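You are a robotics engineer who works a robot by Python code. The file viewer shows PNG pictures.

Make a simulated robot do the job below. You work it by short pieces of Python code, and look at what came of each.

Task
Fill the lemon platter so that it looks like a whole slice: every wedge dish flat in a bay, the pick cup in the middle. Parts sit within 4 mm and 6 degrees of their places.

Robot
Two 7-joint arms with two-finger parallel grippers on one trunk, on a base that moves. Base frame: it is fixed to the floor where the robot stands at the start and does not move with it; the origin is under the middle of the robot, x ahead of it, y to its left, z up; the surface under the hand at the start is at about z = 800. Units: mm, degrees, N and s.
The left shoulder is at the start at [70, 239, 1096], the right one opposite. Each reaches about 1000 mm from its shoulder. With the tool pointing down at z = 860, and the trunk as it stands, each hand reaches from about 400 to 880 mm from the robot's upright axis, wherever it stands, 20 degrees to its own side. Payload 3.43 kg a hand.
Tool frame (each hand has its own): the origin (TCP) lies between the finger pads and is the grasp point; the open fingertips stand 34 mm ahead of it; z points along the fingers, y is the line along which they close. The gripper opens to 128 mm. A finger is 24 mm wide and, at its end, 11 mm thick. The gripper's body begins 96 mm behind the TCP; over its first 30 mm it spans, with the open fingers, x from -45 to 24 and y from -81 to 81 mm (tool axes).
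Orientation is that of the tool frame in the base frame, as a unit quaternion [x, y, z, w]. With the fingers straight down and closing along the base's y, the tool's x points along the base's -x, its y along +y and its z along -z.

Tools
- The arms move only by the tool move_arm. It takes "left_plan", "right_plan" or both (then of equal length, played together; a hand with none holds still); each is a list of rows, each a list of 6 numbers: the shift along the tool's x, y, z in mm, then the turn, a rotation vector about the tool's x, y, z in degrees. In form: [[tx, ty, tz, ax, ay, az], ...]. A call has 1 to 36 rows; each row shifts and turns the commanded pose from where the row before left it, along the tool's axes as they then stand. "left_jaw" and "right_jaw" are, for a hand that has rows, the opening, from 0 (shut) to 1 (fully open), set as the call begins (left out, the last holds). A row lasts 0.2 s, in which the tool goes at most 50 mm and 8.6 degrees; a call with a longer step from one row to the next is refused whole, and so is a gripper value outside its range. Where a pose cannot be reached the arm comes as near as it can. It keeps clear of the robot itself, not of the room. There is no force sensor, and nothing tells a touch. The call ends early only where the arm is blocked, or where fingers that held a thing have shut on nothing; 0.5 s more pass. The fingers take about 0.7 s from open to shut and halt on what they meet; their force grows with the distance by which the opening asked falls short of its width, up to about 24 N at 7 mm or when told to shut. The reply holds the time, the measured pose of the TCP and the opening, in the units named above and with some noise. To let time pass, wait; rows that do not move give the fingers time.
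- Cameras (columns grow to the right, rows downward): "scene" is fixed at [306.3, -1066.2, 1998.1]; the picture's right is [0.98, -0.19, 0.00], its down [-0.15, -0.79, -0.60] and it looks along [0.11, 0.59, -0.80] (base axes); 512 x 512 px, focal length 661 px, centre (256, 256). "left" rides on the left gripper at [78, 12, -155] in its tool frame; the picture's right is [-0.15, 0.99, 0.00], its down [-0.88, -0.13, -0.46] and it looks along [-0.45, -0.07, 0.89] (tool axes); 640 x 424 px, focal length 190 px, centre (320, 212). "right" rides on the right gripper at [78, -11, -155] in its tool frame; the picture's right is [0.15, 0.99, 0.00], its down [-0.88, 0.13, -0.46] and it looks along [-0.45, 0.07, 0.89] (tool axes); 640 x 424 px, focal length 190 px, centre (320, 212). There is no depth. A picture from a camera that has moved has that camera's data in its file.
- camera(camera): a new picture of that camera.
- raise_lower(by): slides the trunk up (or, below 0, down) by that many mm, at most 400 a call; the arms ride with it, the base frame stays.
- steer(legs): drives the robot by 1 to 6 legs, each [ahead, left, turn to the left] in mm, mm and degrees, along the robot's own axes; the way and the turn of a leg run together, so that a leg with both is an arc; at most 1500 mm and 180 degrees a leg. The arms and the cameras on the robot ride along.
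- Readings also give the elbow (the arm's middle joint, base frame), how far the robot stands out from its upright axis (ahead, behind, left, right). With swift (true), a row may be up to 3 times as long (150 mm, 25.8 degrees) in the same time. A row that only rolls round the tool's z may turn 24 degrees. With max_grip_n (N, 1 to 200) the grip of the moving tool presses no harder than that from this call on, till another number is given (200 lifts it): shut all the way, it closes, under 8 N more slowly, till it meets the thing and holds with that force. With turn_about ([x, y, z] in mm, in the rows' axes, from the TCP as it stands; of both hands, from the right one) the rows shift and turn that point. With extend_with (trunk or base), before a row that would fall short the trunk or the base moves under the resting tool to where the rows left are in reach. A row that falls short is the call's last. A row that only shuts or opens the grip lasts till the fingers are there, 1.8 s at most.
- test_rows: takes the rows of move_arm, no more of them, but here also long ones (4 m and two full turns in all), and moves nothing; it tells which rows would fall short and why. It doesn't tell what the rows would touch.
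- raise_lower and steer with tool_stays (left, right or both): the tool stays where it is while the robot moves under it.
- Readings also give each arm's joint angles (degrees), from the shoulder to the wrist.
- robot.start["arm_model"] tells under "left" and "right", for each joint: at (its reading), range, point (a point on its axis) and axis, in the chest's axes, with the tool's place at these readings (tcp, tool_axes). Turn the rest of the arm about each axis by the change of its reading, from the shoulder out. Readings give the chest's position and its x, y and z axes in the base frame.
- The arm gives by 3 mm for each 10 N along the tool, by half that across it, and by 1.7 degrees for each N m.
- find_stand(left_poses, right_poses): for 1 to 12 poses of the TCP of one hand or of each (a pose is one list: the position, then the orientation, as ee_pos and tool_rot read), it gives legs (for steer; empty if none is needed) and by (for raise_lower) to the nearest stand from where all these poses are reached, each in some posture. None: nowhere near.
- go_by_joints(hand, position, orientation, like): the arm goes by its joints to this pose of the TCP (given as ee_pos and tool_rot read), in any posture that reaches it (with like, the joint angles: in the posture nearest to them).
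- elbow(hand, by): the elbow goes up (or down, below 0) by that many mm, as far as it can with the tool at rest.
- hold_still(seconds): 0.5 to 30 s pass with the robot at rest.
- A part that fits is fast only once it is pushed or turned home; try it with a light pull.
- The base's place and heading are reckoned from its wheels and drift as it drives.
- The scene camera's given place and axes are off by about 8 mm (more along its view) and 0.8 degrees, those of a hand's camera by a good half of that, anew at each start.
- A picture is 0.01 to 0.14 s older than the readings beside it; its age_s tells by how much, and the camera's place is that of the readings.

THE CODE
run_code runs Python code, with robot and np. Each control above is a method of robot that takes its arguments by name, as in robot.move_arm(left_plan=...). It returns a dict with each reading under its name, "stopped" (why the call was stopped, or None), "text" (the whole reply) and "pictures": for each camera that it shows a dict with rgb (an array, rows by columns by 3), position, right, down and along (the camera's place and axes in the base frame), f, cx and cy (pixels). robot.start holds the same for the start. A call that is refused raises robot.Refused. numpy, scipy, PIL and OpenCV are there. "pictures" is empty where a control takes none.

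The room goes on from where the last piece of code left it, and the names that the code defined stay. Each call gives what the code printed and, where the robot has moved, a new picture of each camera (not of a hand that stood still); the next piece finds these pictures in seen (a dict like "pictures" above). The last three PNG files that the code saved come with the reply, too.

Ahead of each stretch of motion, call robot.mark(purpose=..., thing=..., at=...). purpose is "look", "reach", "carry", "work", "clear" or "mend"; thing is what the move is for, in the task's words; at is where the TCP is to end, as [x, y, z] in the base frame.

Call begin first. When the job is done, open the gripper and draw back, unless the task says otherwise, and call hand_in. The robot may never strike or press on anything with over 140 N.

Request:
begin()

```text
The code runs in /workdir/runs/start0.
clock: 0.0
left_ee_pos: [521.8, 12.6, 1044.6]
left_tool_rot: [0.0, 1.0, 0.001, -0.001]
left_finger_gap: 128.1
left_joint angles: [98.1, 16.3, -70.8, 102.5, -77.3, 109.0, -90.4]
left_elbow: [485.2, 332.0, 1165.0]
right_ee_pos: [400.0, -467.6, 1128.3]
right_tool_rot: [0.0, 1.0, 0.001, 0.0]
right_finger_gap: 128.1
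right_joint angles: [4.6, 124.3, 12.1, 113.6, 127.9, -90.3, 26.0]
right_elbow: [81.7, -587.9, 1345.8]
trunk travel left (down, up): [-576.0, 364.0]
robot x, y, heading: [-1.2, -2.0, 0.0]
stands out: [583.0, 299.0, 398.0, 678.0]
chest position: [4.0, -1.8, 1094.4]
chest axes: [[1.0, 0.0, -0.0032], [0.0, 1.0, 0.0016], [0.0032, -0.0016, 1.0]]
at 0 s; pictures: scene, right, left
```

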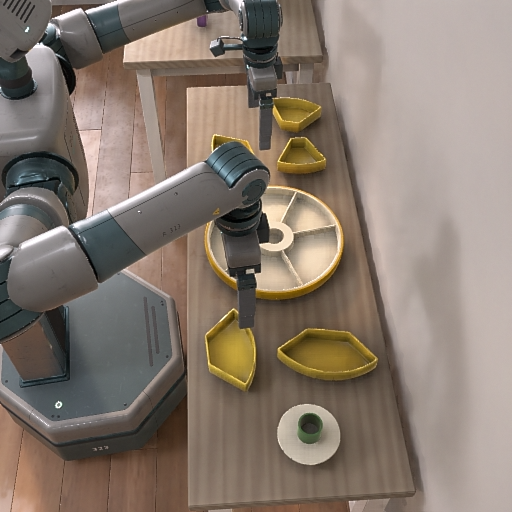

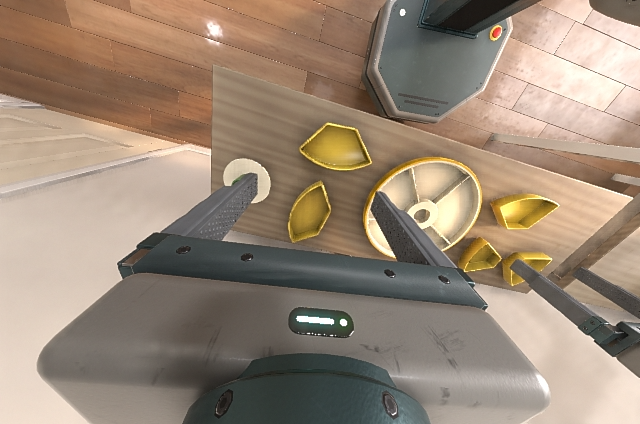

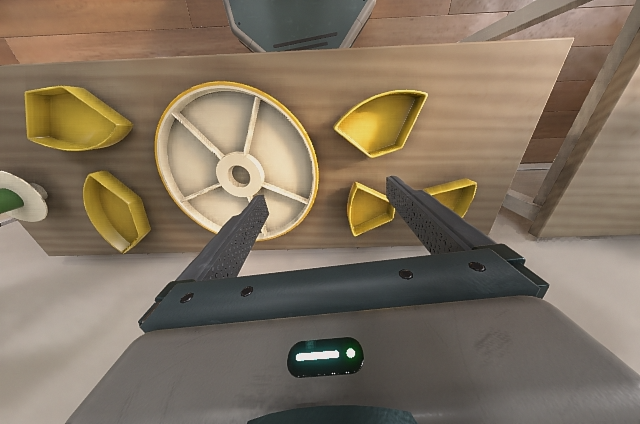

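```python
from PIL import Image
import cv2, json
S=robot.start
print(S.keys())
for k,v in S.items():
    if k not in('pictures',): print(k, v)
for n,p in S['pictures'].items():
    print(n,{k:v for k,v in p.items() if k!='rgb'})
    Image.fromarray(p['rgb']).resize((p['rgb'].shape[1]*3,p['rgb'].shape[0]*3),Image.LANCZOS).save(f's_{n}.png')
```

```text
dict_keys(['stopped', 'text', 'clock', 'left_ee_pos', 'left_tool_rot', 'left_finger_gap', 'left_joint angles', 'left_elbow', 'right_ee_pos', 'right_tool_rot', 'right_finger_gap', 'right_joint angles', 'right_elbow', 'trunk travel left (down, up)', 'robot x, y, heading', 'stands out', 'chest position', 'chest axes', 'pictures', 'arm_model'])
stopped None
text clock: 0.0
left_ee_pos: [521.8, 12.6, 1044.6]
left_tool_rot: [0.0, 1.0, 0.001, -0.001]
left_finger_gap: 128.1
left_joint angles: [98.1, 16.3, -70.8, 102.5, -77.3, 109.0, -90.4]
left_elbow: [485.2, 332.0, 1165.0]
right_ee_pos: [400.0, -467.6, 1128.3]
right_tool_rot: [0.0, 1.0, 0.001, 0.0]
right_finger_gap: 128.1
right_joint angles: [4.6, 124.3, 12.1, 113.6, 127.9, -90.3, 26.0]
right_elbow: [81.7, -587.9, 1345.8]
trunk travel left (down, up): [-576.0, 364.0]
robot x, y, heading: [-1.2, -2.0, 0.0]
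stands out: [583.0, 299.0, 398.0, 678.0]
chest position: [4.0, -1.8, 1094.4]
chest axes: [[1.0, 0.0, -0.0032], [0.0, 1.0, 0.0016], [0.0032, -0.0016, 1.0]]
clock 0.0
left_ee_pos [521.8, 12.6, 1044.6]
left_tool_rot [0.0, 1.0, 0.001, -0.001]
left_finger_gap 128.1
left_joint angles [98.1, 16.3, -70.8, 102.5, -77.3, 109.0, -90.4]
left_elbow [485.2, 332.0, 1165.0]
right_ee_pos [400.0, -467.6, 1128.3]
right_tool_rot [0.0, 1.0, 0.001, 0.0]
right_finger_gap 128.1
right_joint angles [4.6, 124.3, 12.1, 113.6, 127.9, -90.3, 26.0]
right_elbow [81.7, -587.9, 1345.8]
trunk travel left (down, up) [-576.0, 364.0]
robot x, y, heading [-1.2, -2.0, 0.0]
stands out [583.0, 299.0, 398.0, 678.0]
chest position [4.0, -1.8, 1094.4]
chest axes [[1.0, 0.0, -0.0032], [0.0, 1.0, 0.0016], [0.0032, -0.0016, 1.0]]
arm_model {'left': {'at': [98.05, 16.29, -70.78, 102.45, -77.33, 108.97, -90.42], 'range': [[-66.0, 170.0], [-23.0, 147.0], [-147.0, 147.0], [2.0, 144.0], [-164.0, 164.0], [-115.0, 115.0], [-172.0, 172.0]], 'point': [[66.5, 165.0, 0.3], [66.5, 241.1, 0.2], [188.6, 277.2, 17.8], [480.4, 331.9, 70.8], [512.8, 232.7, 113.0], [514.0, 16.4, 187.8], [514.3, 16.2, 132.9]], 'axis': [[0.0, -1.0, 0.0016], [-0.1433, 0.0015, 0.9897], [-0.9499, -0.2808, -0.1371], [0.2267, -0.3174, -0.9208], [-0.0052, 0.945, -0.327], [1.0, 0.0074, 0.0054], [-0.0054, 0.0021, 1.0]], 'slides': [False, False, False, False, False, False, False], 'tcp': [515.3, 15.9, -48.1], 'tool_axes': [[-1.0, 0.0, -0.0054], [0.0, 1.0, -0.0021], [0.0054, -0.0021, -1.0]]}, 'right': {'at': [4.63, 124.31, 12.12, 113.56, 127.92, -90.26, 25.99], 'range': [[-66.0, 170.0], [-23.0, 147.0], [-147.0, 147.0], [2.0, 144.0], [-164.0, 164.0], [-115.0, 115.0], [-172.0, 172.0]], 'point': [[66.5, -161.6, 0.8], [66.5, -237.7, 0.9], [60.4, -343.8, 73.3], [77.5,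 -587.3, 250.4], [185.4, -563.2, 271.5], [391.1, -462.8, 273.4], [391.4, -462.9, 218.4]], 'axis': [[0.0, -1.0, 0.0016], [-0.9965, -0.0001, -0.0839], [-0.0473, -0.8251, 0.563], [-0.277, 0.5523, 0.7862], [0.8986, 0.4387, 0.0084], [0.4386, -0.8987, 0.0042], [0.0054, -0.0021, -1.0]], 'slides': [False, False, False, False, False, False, False], 'tcp': [392.4, -463.3, 37.4], 'tool_axes': [[-1.0, -0.0005, -0.0054], [-0.0005, 1.0, -0.0021], [0.0054, -0.0021, -1.0]]}}
scene {'position': array([  306.3, -1066.2,  1998.1]), 'right': array([ 0.982 , -0.1888,  0.    ]), 'down': array([-0.1513, -0.7871, -0.598 ]), 'along': array([ 0.1129,  0.5873, -0.8015]), 'f': 661.0, 'cx': 256.0, 'cy': 256.0, 'age_s': 0.036}
right {'position': array([ 321.9, -477.7, 1282.4]), 'right': array([-0.1463,  0.9893,  0.0011]), 'down': array([0.8813, 0.1298, 0.4544]), 'along': array([ 0.4494,  0.0674, -0.8907]), 'f': 189.7, 'cx': 320.0, 'cy': 212.0, 'age_s': 0.034}
left {'position': array([ 444.8,   24.3, 1199.1]), 'right': array([1.460e-01, 9.893e-01, 8.000e-04]), 'down': array([ 0.8815, -0.1305,  0.4539]), 'along': array([ 0.4491, -0.0656, -0.891 ]), 'f': 189.7, 'cx': 320.0, 'cy': 212.0, 'age_s': 0.042}
at 0 s; pictures: s_scene.png, s_right.png, s_left.png
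```

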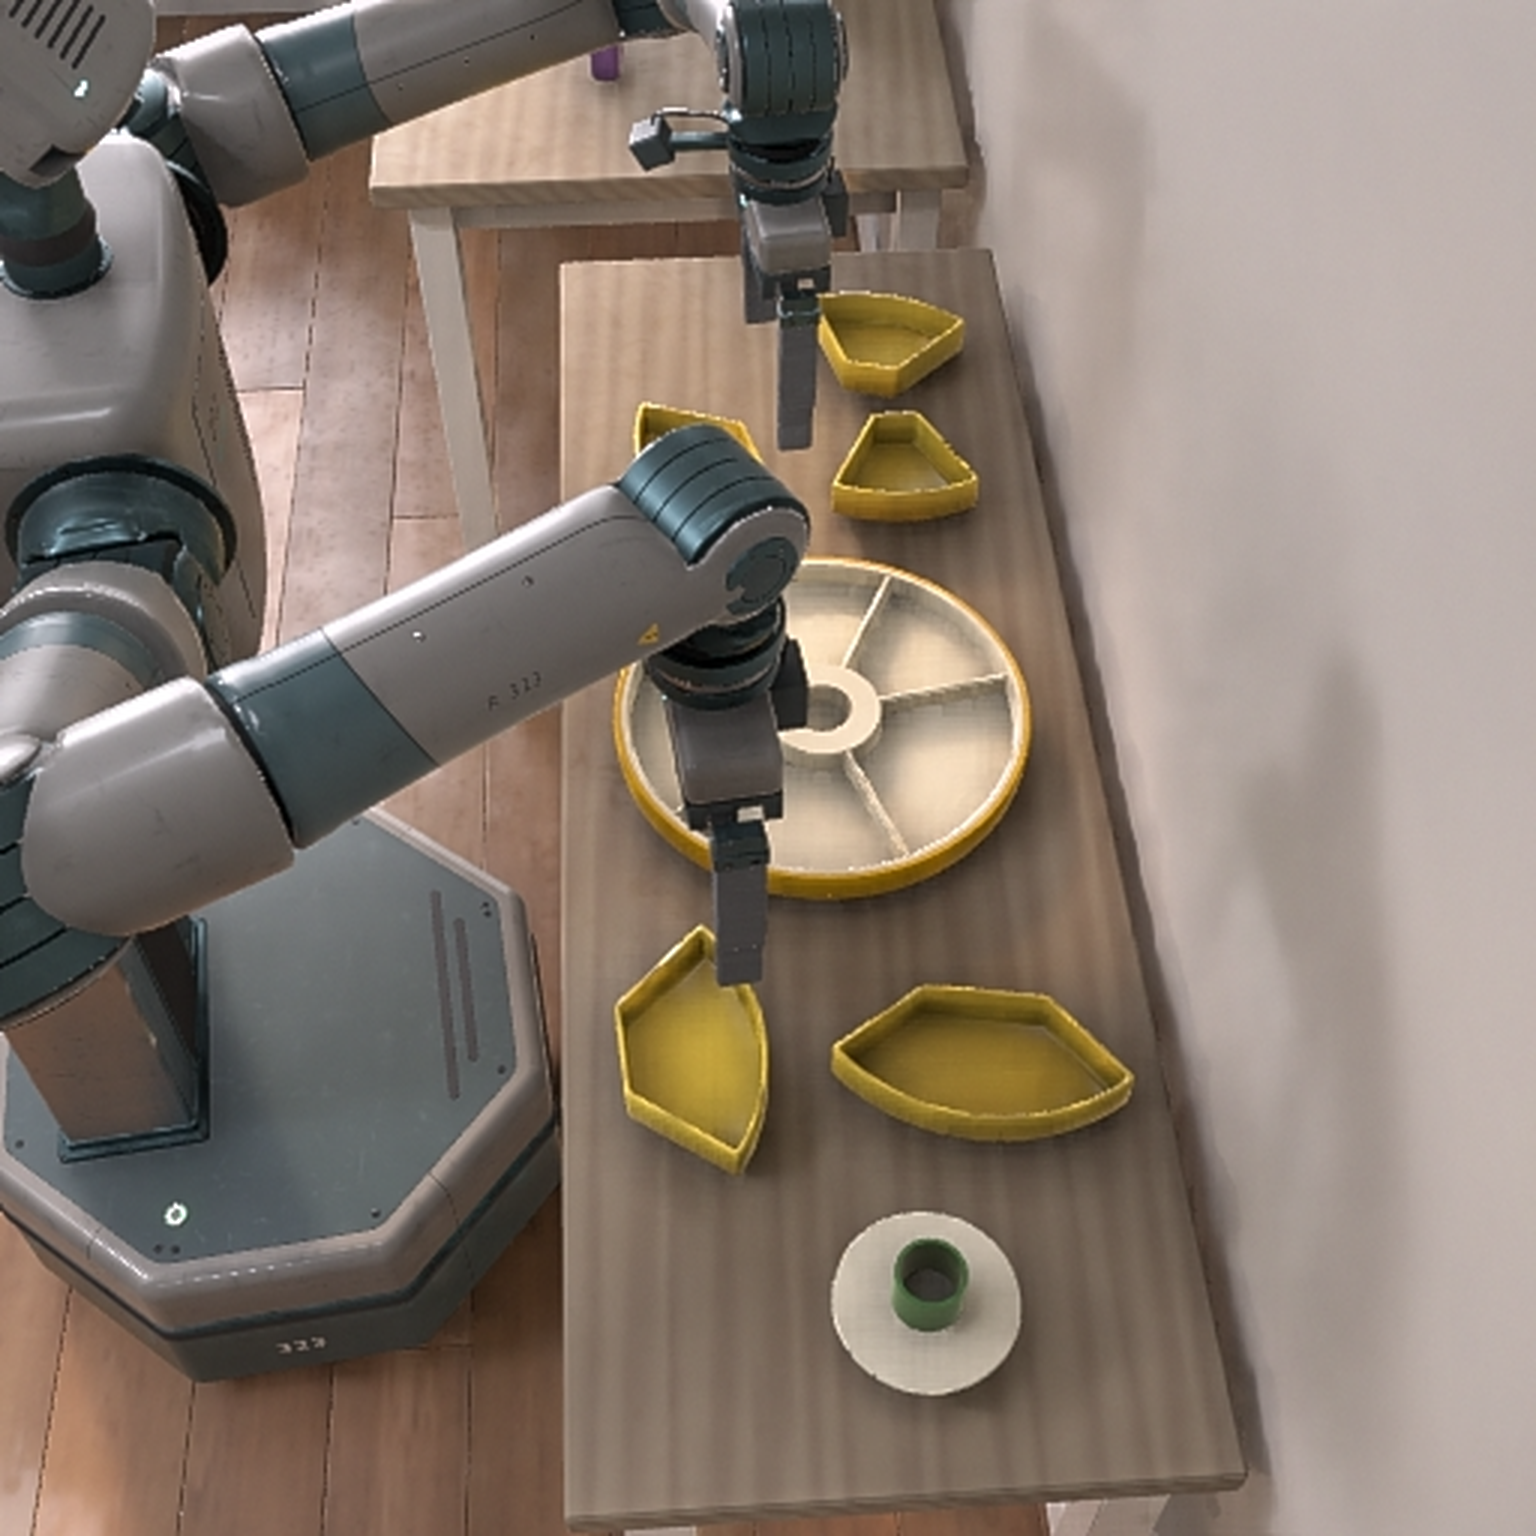

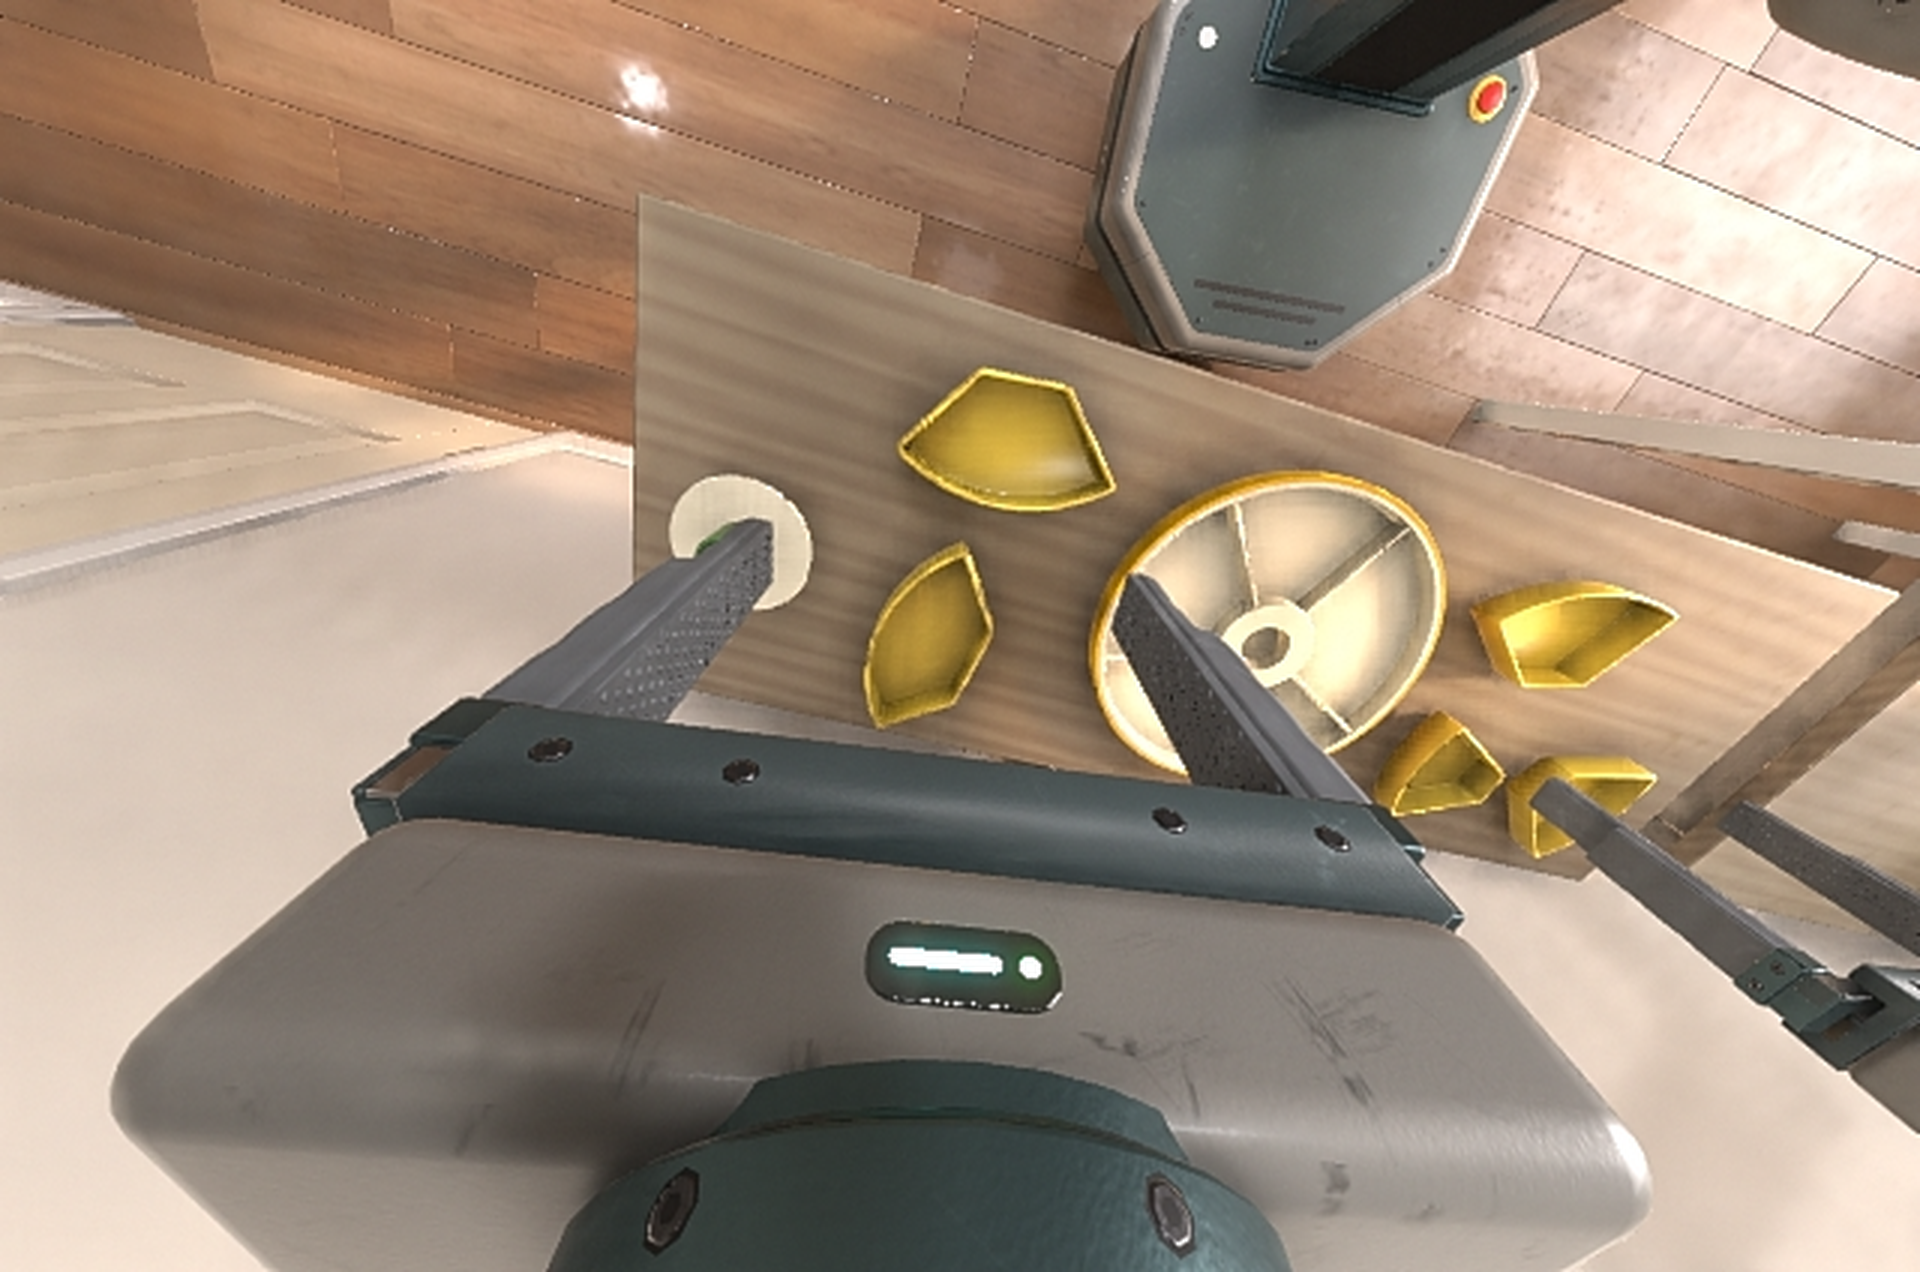

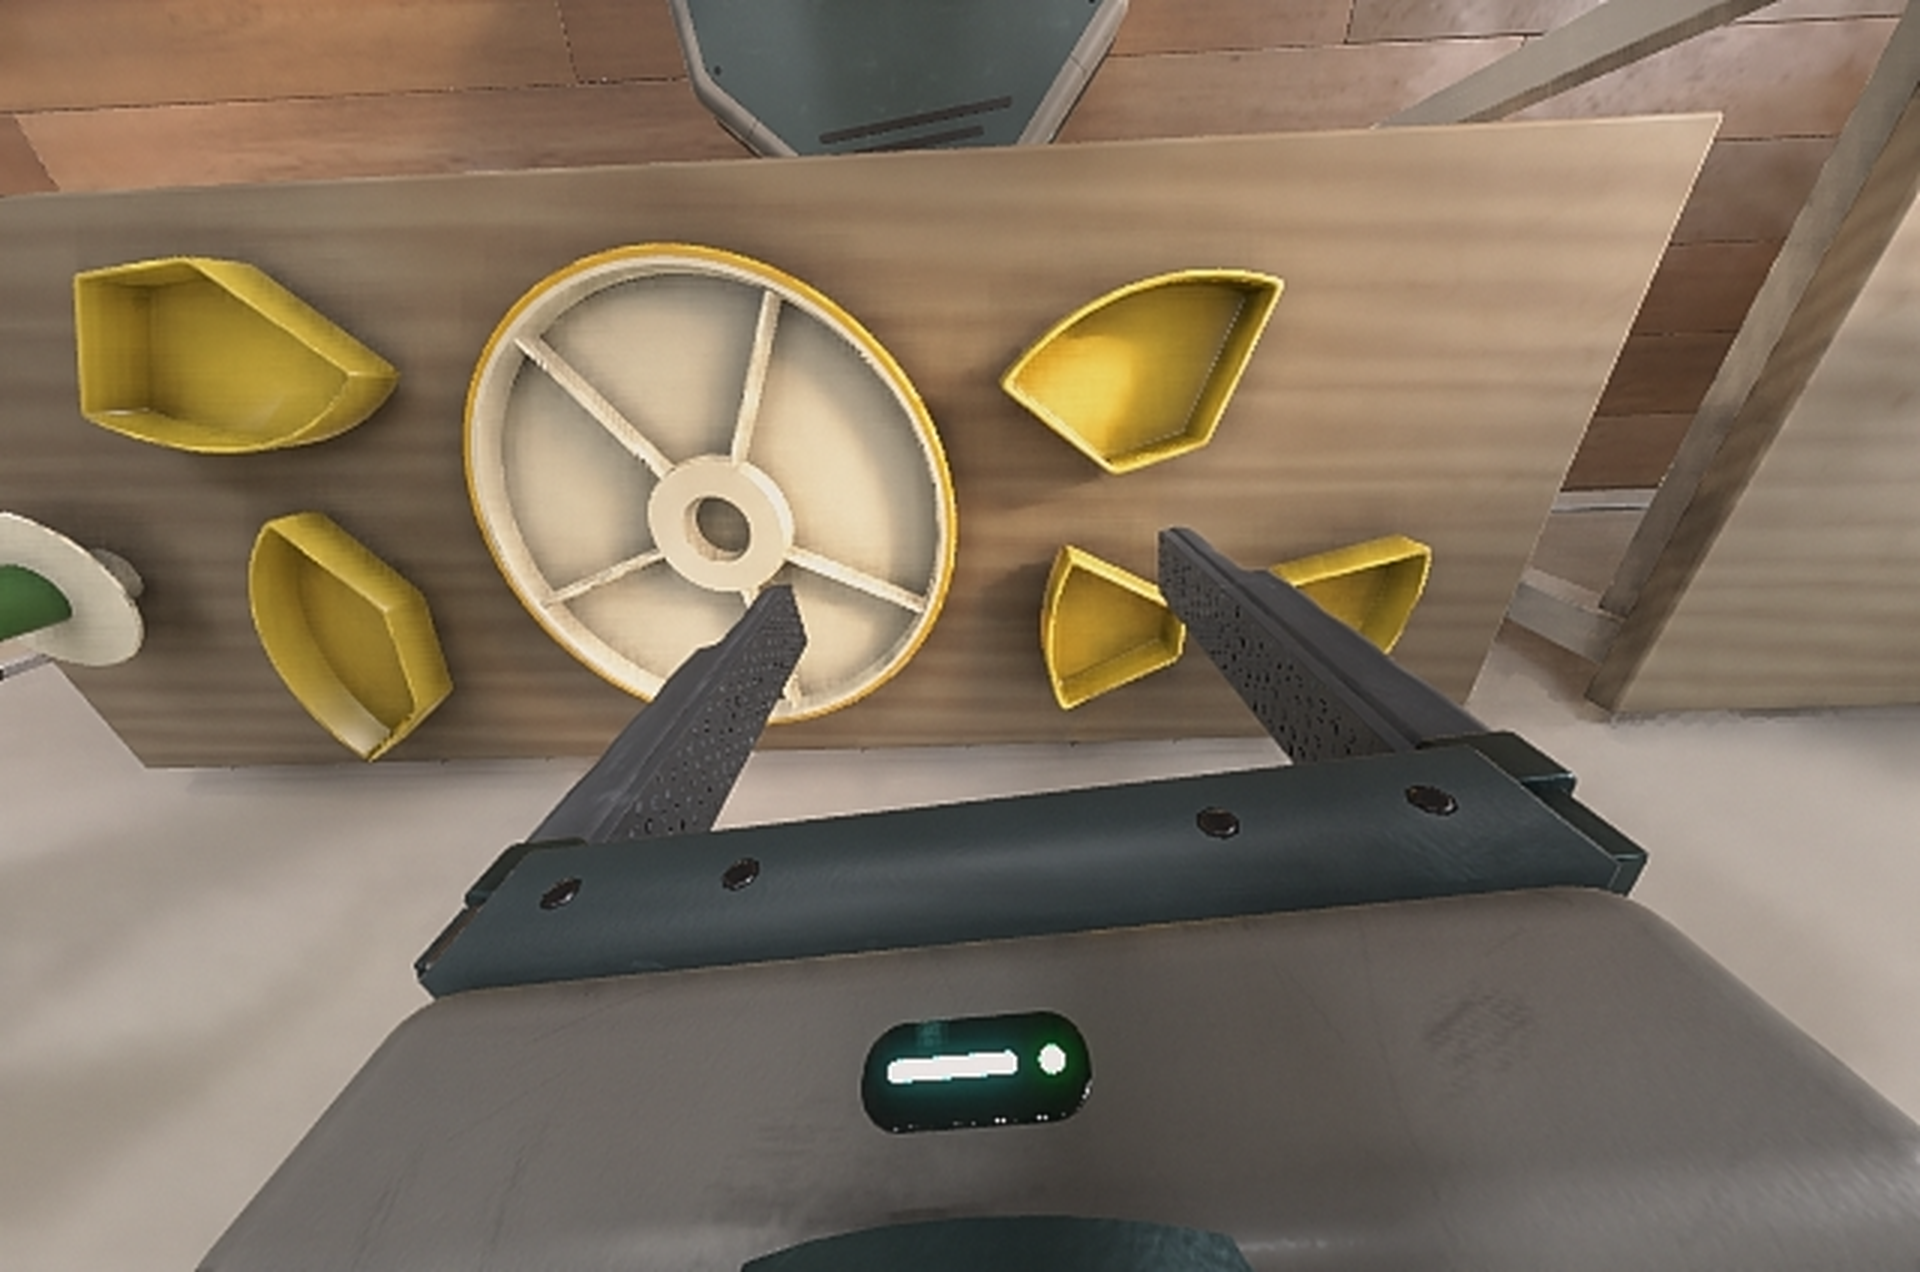

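```python
from scipy.spatial.transform import Rotation as Rot
from scipy.optimize import least_squares
def grab(cam,n=6):
    ps=[robot.camera(camera=cam)['pictures'][cam] for i in range(n)]
    p=dict(ps[-1]); p['rgb']=np.mean([q['rgb'].astype(float) for q in ps],0).round().astype(np.uint8)
    for k in('position','right','down','along'): p[k]=np.mean([np.array(q[k]) for q in ps],0)
    return p
P0={c:grab(c) for c in('scene','left','right')}
def ray(p,u,v):
    d=np.array(p['along'])+np.array(p['right'])*(u-p['cx'])/p['f']+np.array(p['down'])*(v-p['cy'])/p['f']
    return d/np.linalg.norm(d)
def onz(p,u,v,z):
    d=ray(p,u,v);o=np.array(p['position']);return o+d*(z-o[2])/d[2]
def proj(p,X):
    X=np.asarray(X,float)-np.array(p['position'])
    w=X@np.array(p['along'])
    return np.stack([p['cx']+p['f']*(X@np.array(p['right']))/w,p['cy']+p['f']*(X@np.array(p['down']))/w],-1)
def tri(obs):
    A=np.zeros((3,3));b=np.zeros(3)
    for p,u,v in obs:
        d=ray(p,u,v);M=np.eye(3)-np.outer(d,d);A+=M;b+=M@np.array(p['position'])
    X=np.linalg.solve(A,b)
    return X,[np.round(proj(p,X)-[u,v],1) for p,u,v in obs]
def crop(p,x0,y0,x1,y1,s,name,grid=10,pts=None):
    im=cv2.resize(p['rgb'][y0:y1,x0:x1],None,fx=s,fy=s,interpolation=cv2.INTER_CUBIC)
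    im=np.ascontiguousarray(im)
    if grid:
        for x in range((x0//grid+1)*grid,x1,grid):
            X=int((x-x0+.5)*s);cv2.line(im,(X,0),(X,8),(0,0,255),1);cv2.putText(im,str(x),(X-12,20),0,.4,(0,0,255),1)
            for y in range((y0//grid+1)*grid,y1,grid):
                cv2.circle(im,(X,int((y-y0+.5)*s)),1,(0,0,255),-1)
        for y in range((y0//grid+1)*grid,y1,grid):
            Y=int((y-y0+.5)*s);cv2.putText(im,str(y),(0,Y+4),0,.4,(0,0,255),1)
    if pts is not None:
        for poly in pts:
            q=((proj(p,poly)-[x0,y0]+.5)*s*16).astype(np.int32)
            cv2.polylines(im,[q],False,(255,0,0),1,cv2.LINE_AA,4)
    Image.fromarray(im).save(name)
def ortho(p,z,x0,x1,y0,y1,s=2,name=None,grid=50,polys=None):
    # picture: up = +x, left = +y
    xs=np.arange(x1,x0,-1/s);ys=np.arange(y1,y0,-1/s)
    XX,YY=np.meshgrid(xs,ys,indexing='ij')
    uv=proj(p,np.stack([XX,YY,np.full_like(XX,z)],-1)).astype(np.float32)
    im=cv2.remap(p['rgb'],uv[...,0],uv[...,1],cv2.INTER_CUBIC)
    if grid:
        for x in range(int(np.ceil(x0/grid))*grid,int(x1),grid):
            cv2.putText(im,str(x),(0,int((x1-x)*s)+4),0,.45,(0,0,255),1)
            for y in range(int(np.ceil(y0/grid))*grid,int(y1),grid):
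                cv2.drawMarker(im,(int((y1-y)*s),int((x1-x)*s)),(0,0,255),0,6)
        for y in range(int(np.ceil(y0/grid))*grid,int(y1),grid):
            cv2.putText(im,str(y),(int((y1-y)*s)-14,12),0,.45,(0,0,255),1)
    if polys is not None:
        for poly in polys:
            poly=np.asarray(poly)
            q=(np.stack([(y1-poly[:,1])*s,(x1-poly[:,0])*s],-1)*16).astype(np.int32)
            cv2.polylines(im,[q],False,(255,0,0),1,cv2.LINE_AA,4)
    if name: Image.fromarray(im).save(name)
    return im
for c in P0: ortho(P0[c],835,300,830,-780,480,1.4,f'o_{c}.png')
L,R_,Sc=P0['left'],P0['right'],P0['scene']
c3=lambda u,v:((u+.5)/3-.5,(v+.5)/3-.5)
for nm,obs in {'tablecorner nearL':[(L,1720,115),(Sc,561,264)],'table near R':[(R_,639,195),(Sc,566,1517)],
 'hub':[(L,711,527),(R_,1265,648),(Sc,824,711)],
 'A1':[(L,78,275),(R_,984,370),(Sc,627,1098)],'A2':[(L,186,259),(R_,1072,388),(Sc,617,1004)],'A3':[(L,82,414),(R_,900,446),(Sc,738,1157)],'A4':[(L,350,374),(R_,1114,488),(Sc,702,927)],
 'B1':[(L,268,525),(R_,965,545),(Sc,834,1047)],'B2':[(L,384,611),(R_,992,627),(Sc,920,986)],'B4':[(L,371,761),(R_,880,727),(Sc,1132,1077)],
 'C1':[(L,1282,281),(R_,1679,616),(Sc,641,405)],
 'D1':[(L,1068,547),(R_,1462,729),(Sc,833,484)],'D2':[(L,1066,708),(R_,1397,815),(Sc,976,478)],
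 }.items():
    X,e=tri([(p,*c3(u,v)) for p,u,v in obs]);print(nm,X.round(1),e)
```

```text
tablecorner nearL [394.8 463.6 774.6] [array([-5.3,  3.4]), array([-1.3, -1.7])]
table near R [ 258.7 -706.2  802.5] [array([-0.1, -2.7]), array([ 2.5, -0.2])]
hub [ 525.9 -160.   819.7] [array([-0.5, -1. ]), array([1.2, 0.2]), array([1.3, 0.9])]
A1 [ 333.7 -456.6  825.6] [array([-2.7, -2.9]), array([ 0.9, -0.2]), array([2.5, 0.7])]
A2 [ 336.5 -389.1  828.5] [array([-2.8, -2.9]), array([1.7, 0.2]), array([2.2, 1.6])]
A3 [ 397.  -512.   827.3] [array([-2.8, -3.1]), array([0.6, 0.7]), array([2.3, 0.5])]
A4 [ 402.8 -338.1  826.3] [array([-1.8, -1.8]), array([1.8, 0.2]), array([1.9, 1.6])]
B1 [ 473.  -448.1  826.5] [array([-3.1, -4.4]), array([1.3, 2.7]), array([1.9, 1.8])]
B2 [ 543.  -411.8  824.6] [array([-2.5, -3.7]), array([1.7, 1.6]), array([2.9, 1.4])]
B4 [ 666.  -503.1  824.7] [array([-2.1, -3.2]), array([1.3, 1.1]), array([3.4, 0.2])]
C1 [440.8 216.3 804.6] [array([-0.7,  1.8]), array([ 1.9, -1. ]), array([0.5, 0.2])]
D1 [584.   80.3 811.7] [array([-0.3,  1.6]), array([ 2.4, -1.1]), array([1.1, 1.2])]
D2 [706.5  68.1 814.9] [array([-1.3, -2.7]), array([1.1, 0.5]), array([ 2.2, -0.9])]
at 0 s; pictures: o_scene.png, o_left.png, o_right.png
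```

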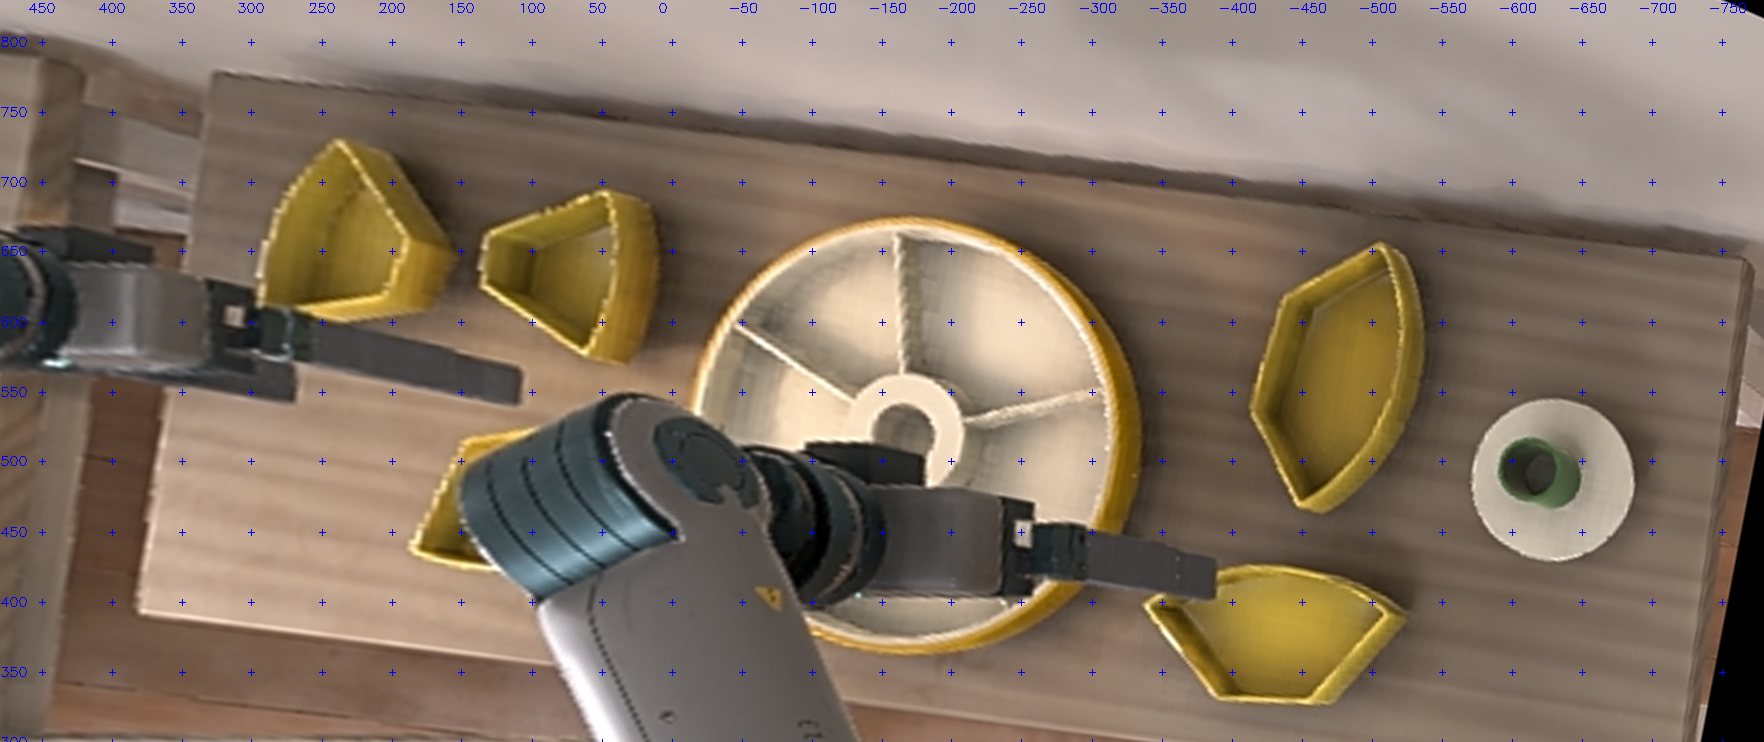

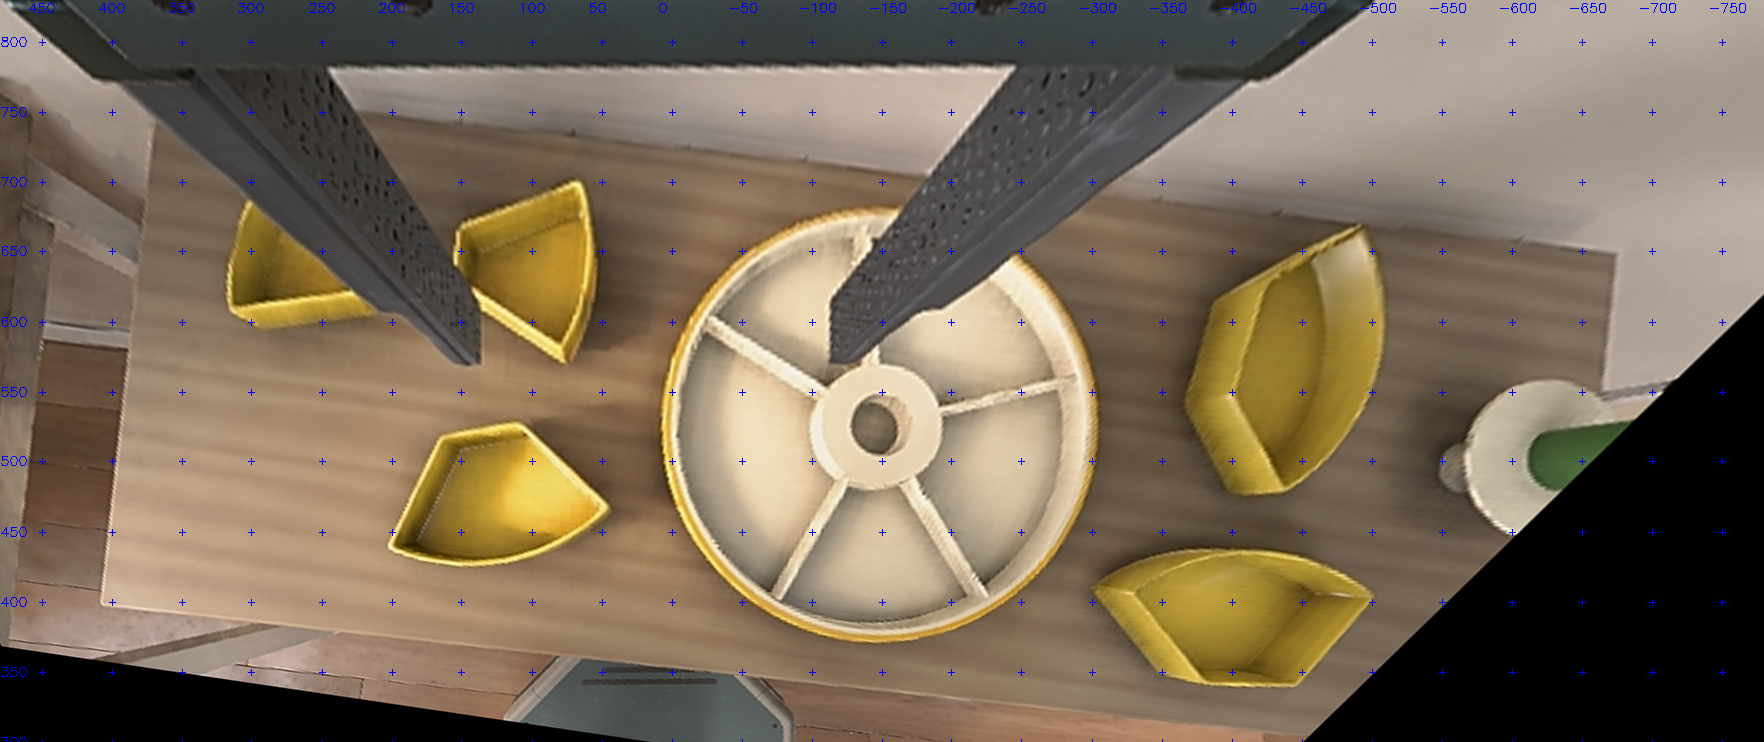

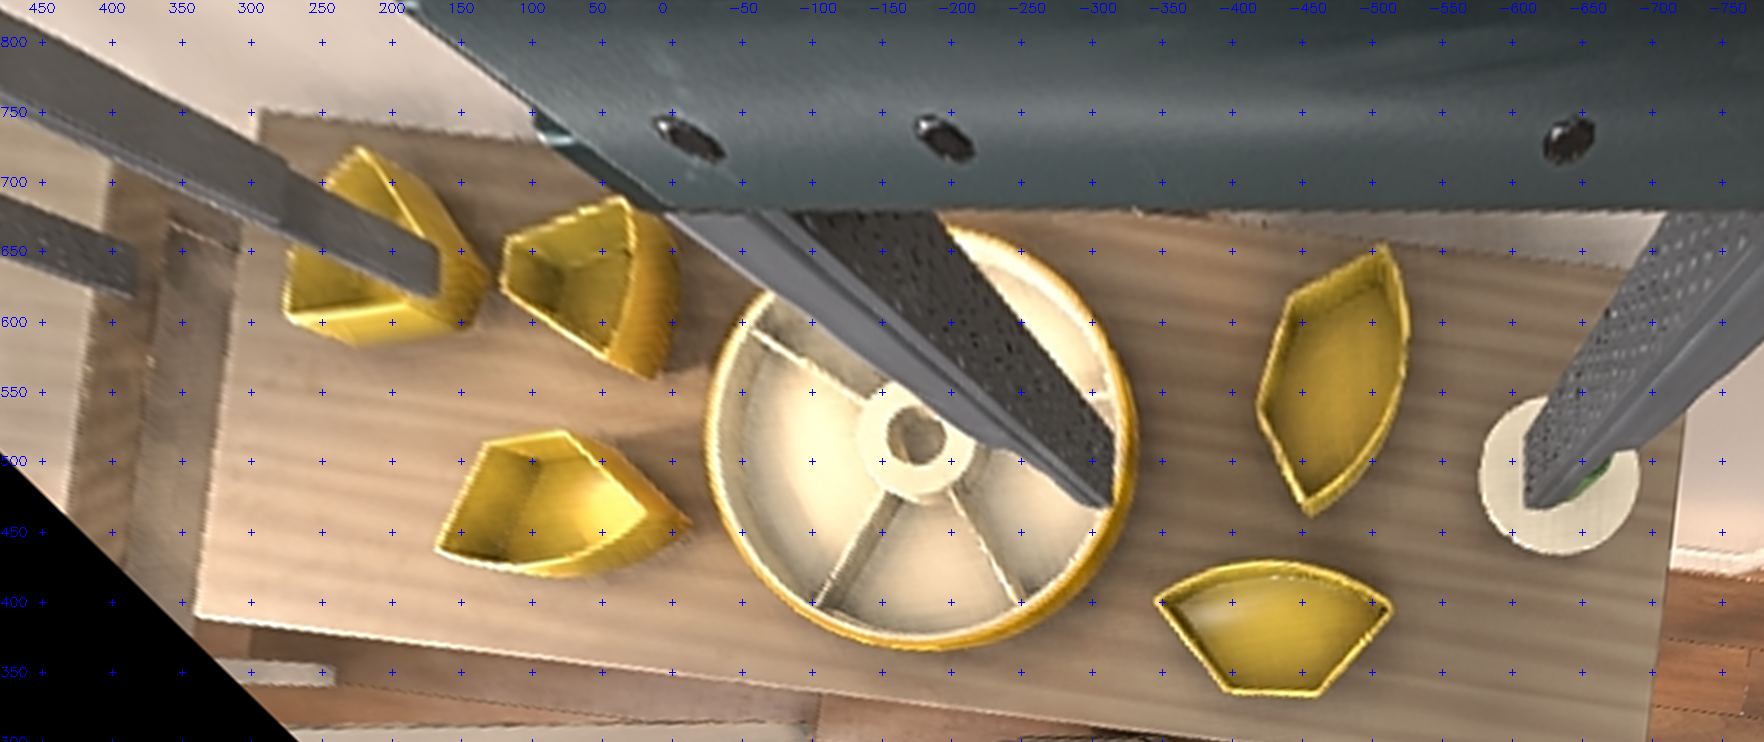

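```python
def pose(r,h): return np.array(r[h+'_ee_pos'],float),Rot.from_quat(r[h+'_tool_rot']).as_matrix()
for h,box in(('left',(225,160,425,250)),('right',(215,160,415,250))):
    t,Rm=pose(S,h);p=P0[h]
    print(h,Rm.T@(p['position']-t),[ (Rm.T@p[k]).round(4) for k in('right','down','along')])
    polys=[]
    for sg in(1,-1):
        c=np.array([[12,64*sg,34],[-12,64*sg,34],[-12,75*sg,34],[12,75*sg,34],[12,64*sg,34],[12,64*sg,-60],[-12,64*sg,-60],[-12,64*sg,34]])
        polys.append(c@Rm.T+t)
    crop(p,*box,9,f'f_{h}.png',pts=polys)
r=robot.camera(camera='left');print(r.keys(), r['text'])
```

```text
left [  77.30882198   12.00882198 -154.32198236] [array([-1.460e-01,  9.893e-01,  9.000e-04]), array([-0.8806, -0.1296, -0.4559]), array([-0.4509, -0.0674,  0.89  ])]
right [  78.1          -9.79178011 -154.11989178] [array([1.463e-01, 9.893e-01, 9.000e-04]), array([-0.8813,  0.1307, -0.4541]), array([-0.4494,  0.0656,  0.8908])]
dict_keys(['stopped', 'text', 'taken', 'pictures']) taken
at 0 s; pictures: f_left.png, f_right.png
```

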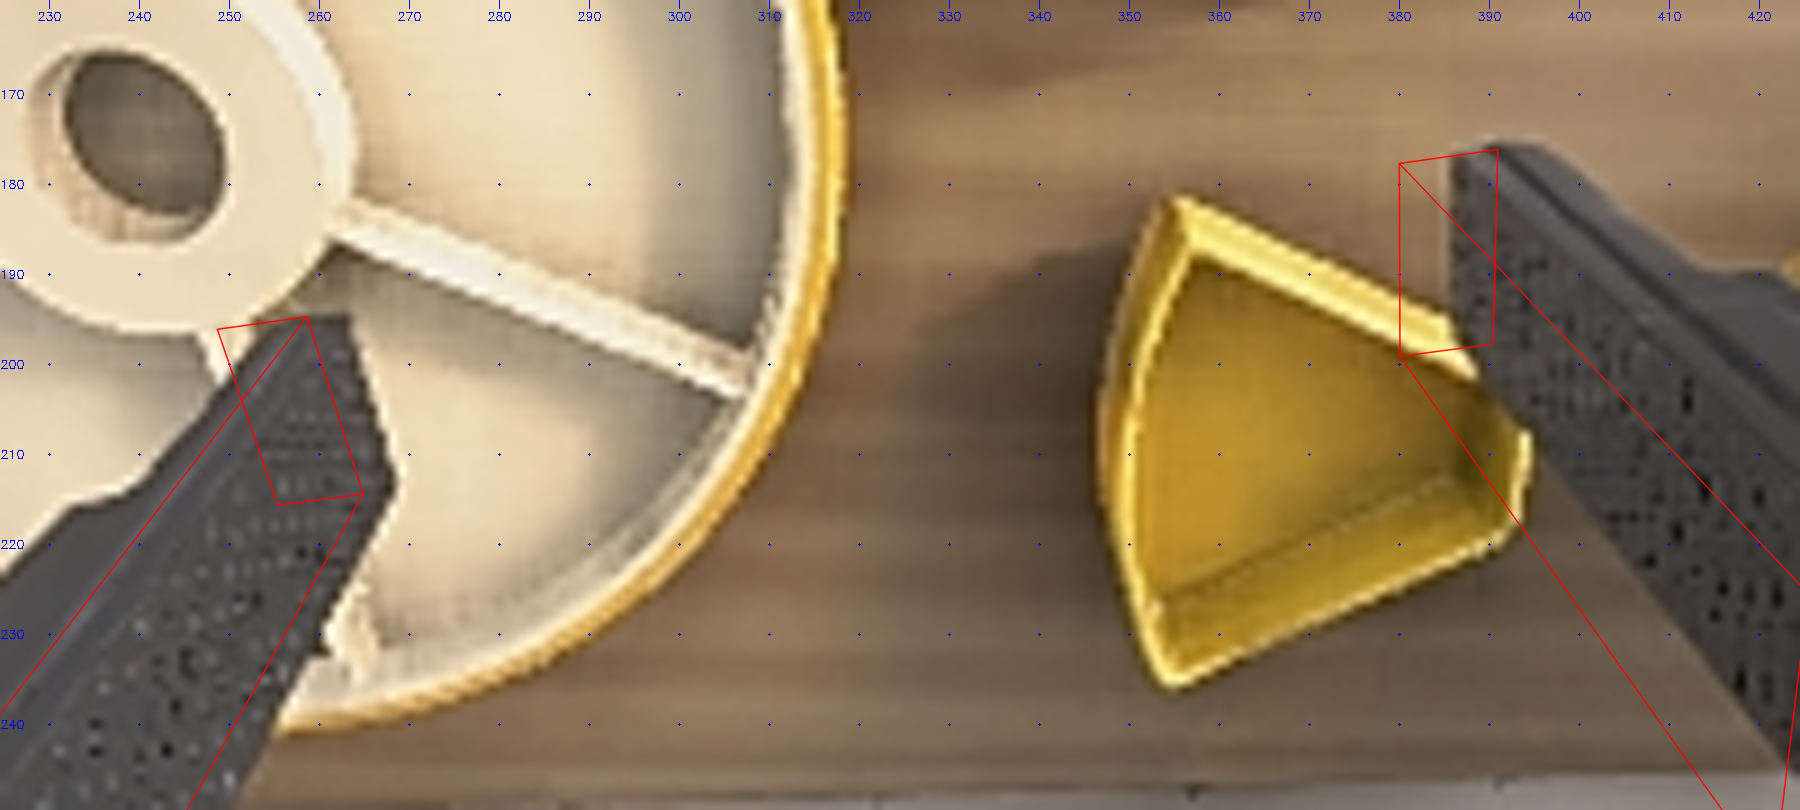

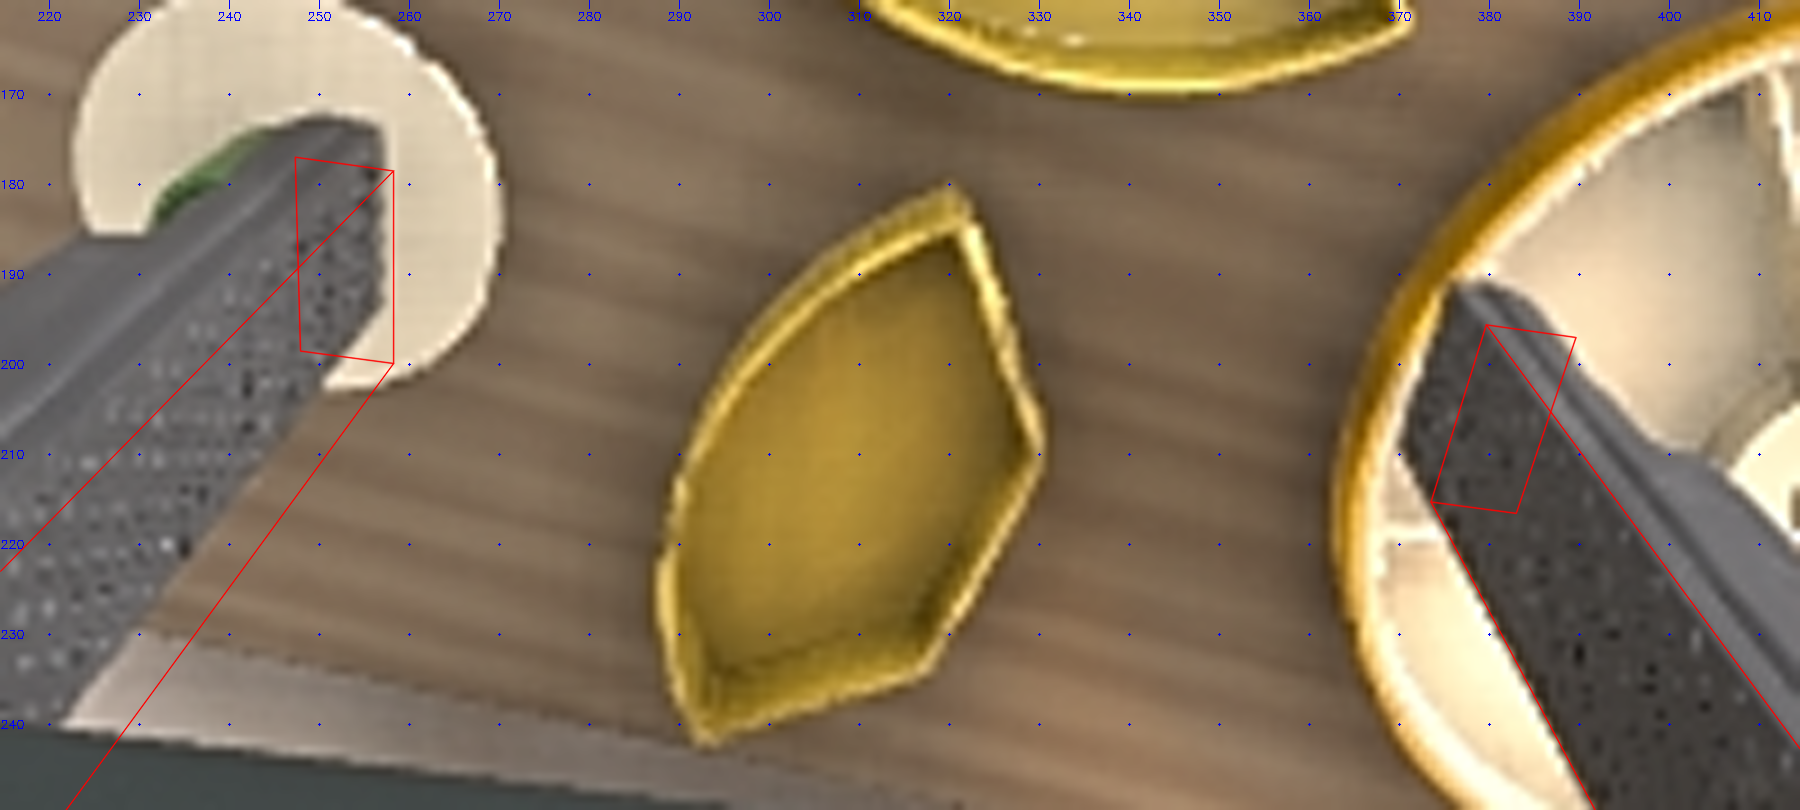

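```python
crop(L,145,70,330,250,8,'a.png');crop(L,10,70,170,260,8,'b.png');crop(L,325,25,585,250,6,'c.png')
```

```text
at 0 s; pictures: a.png, b.png, c.png
```

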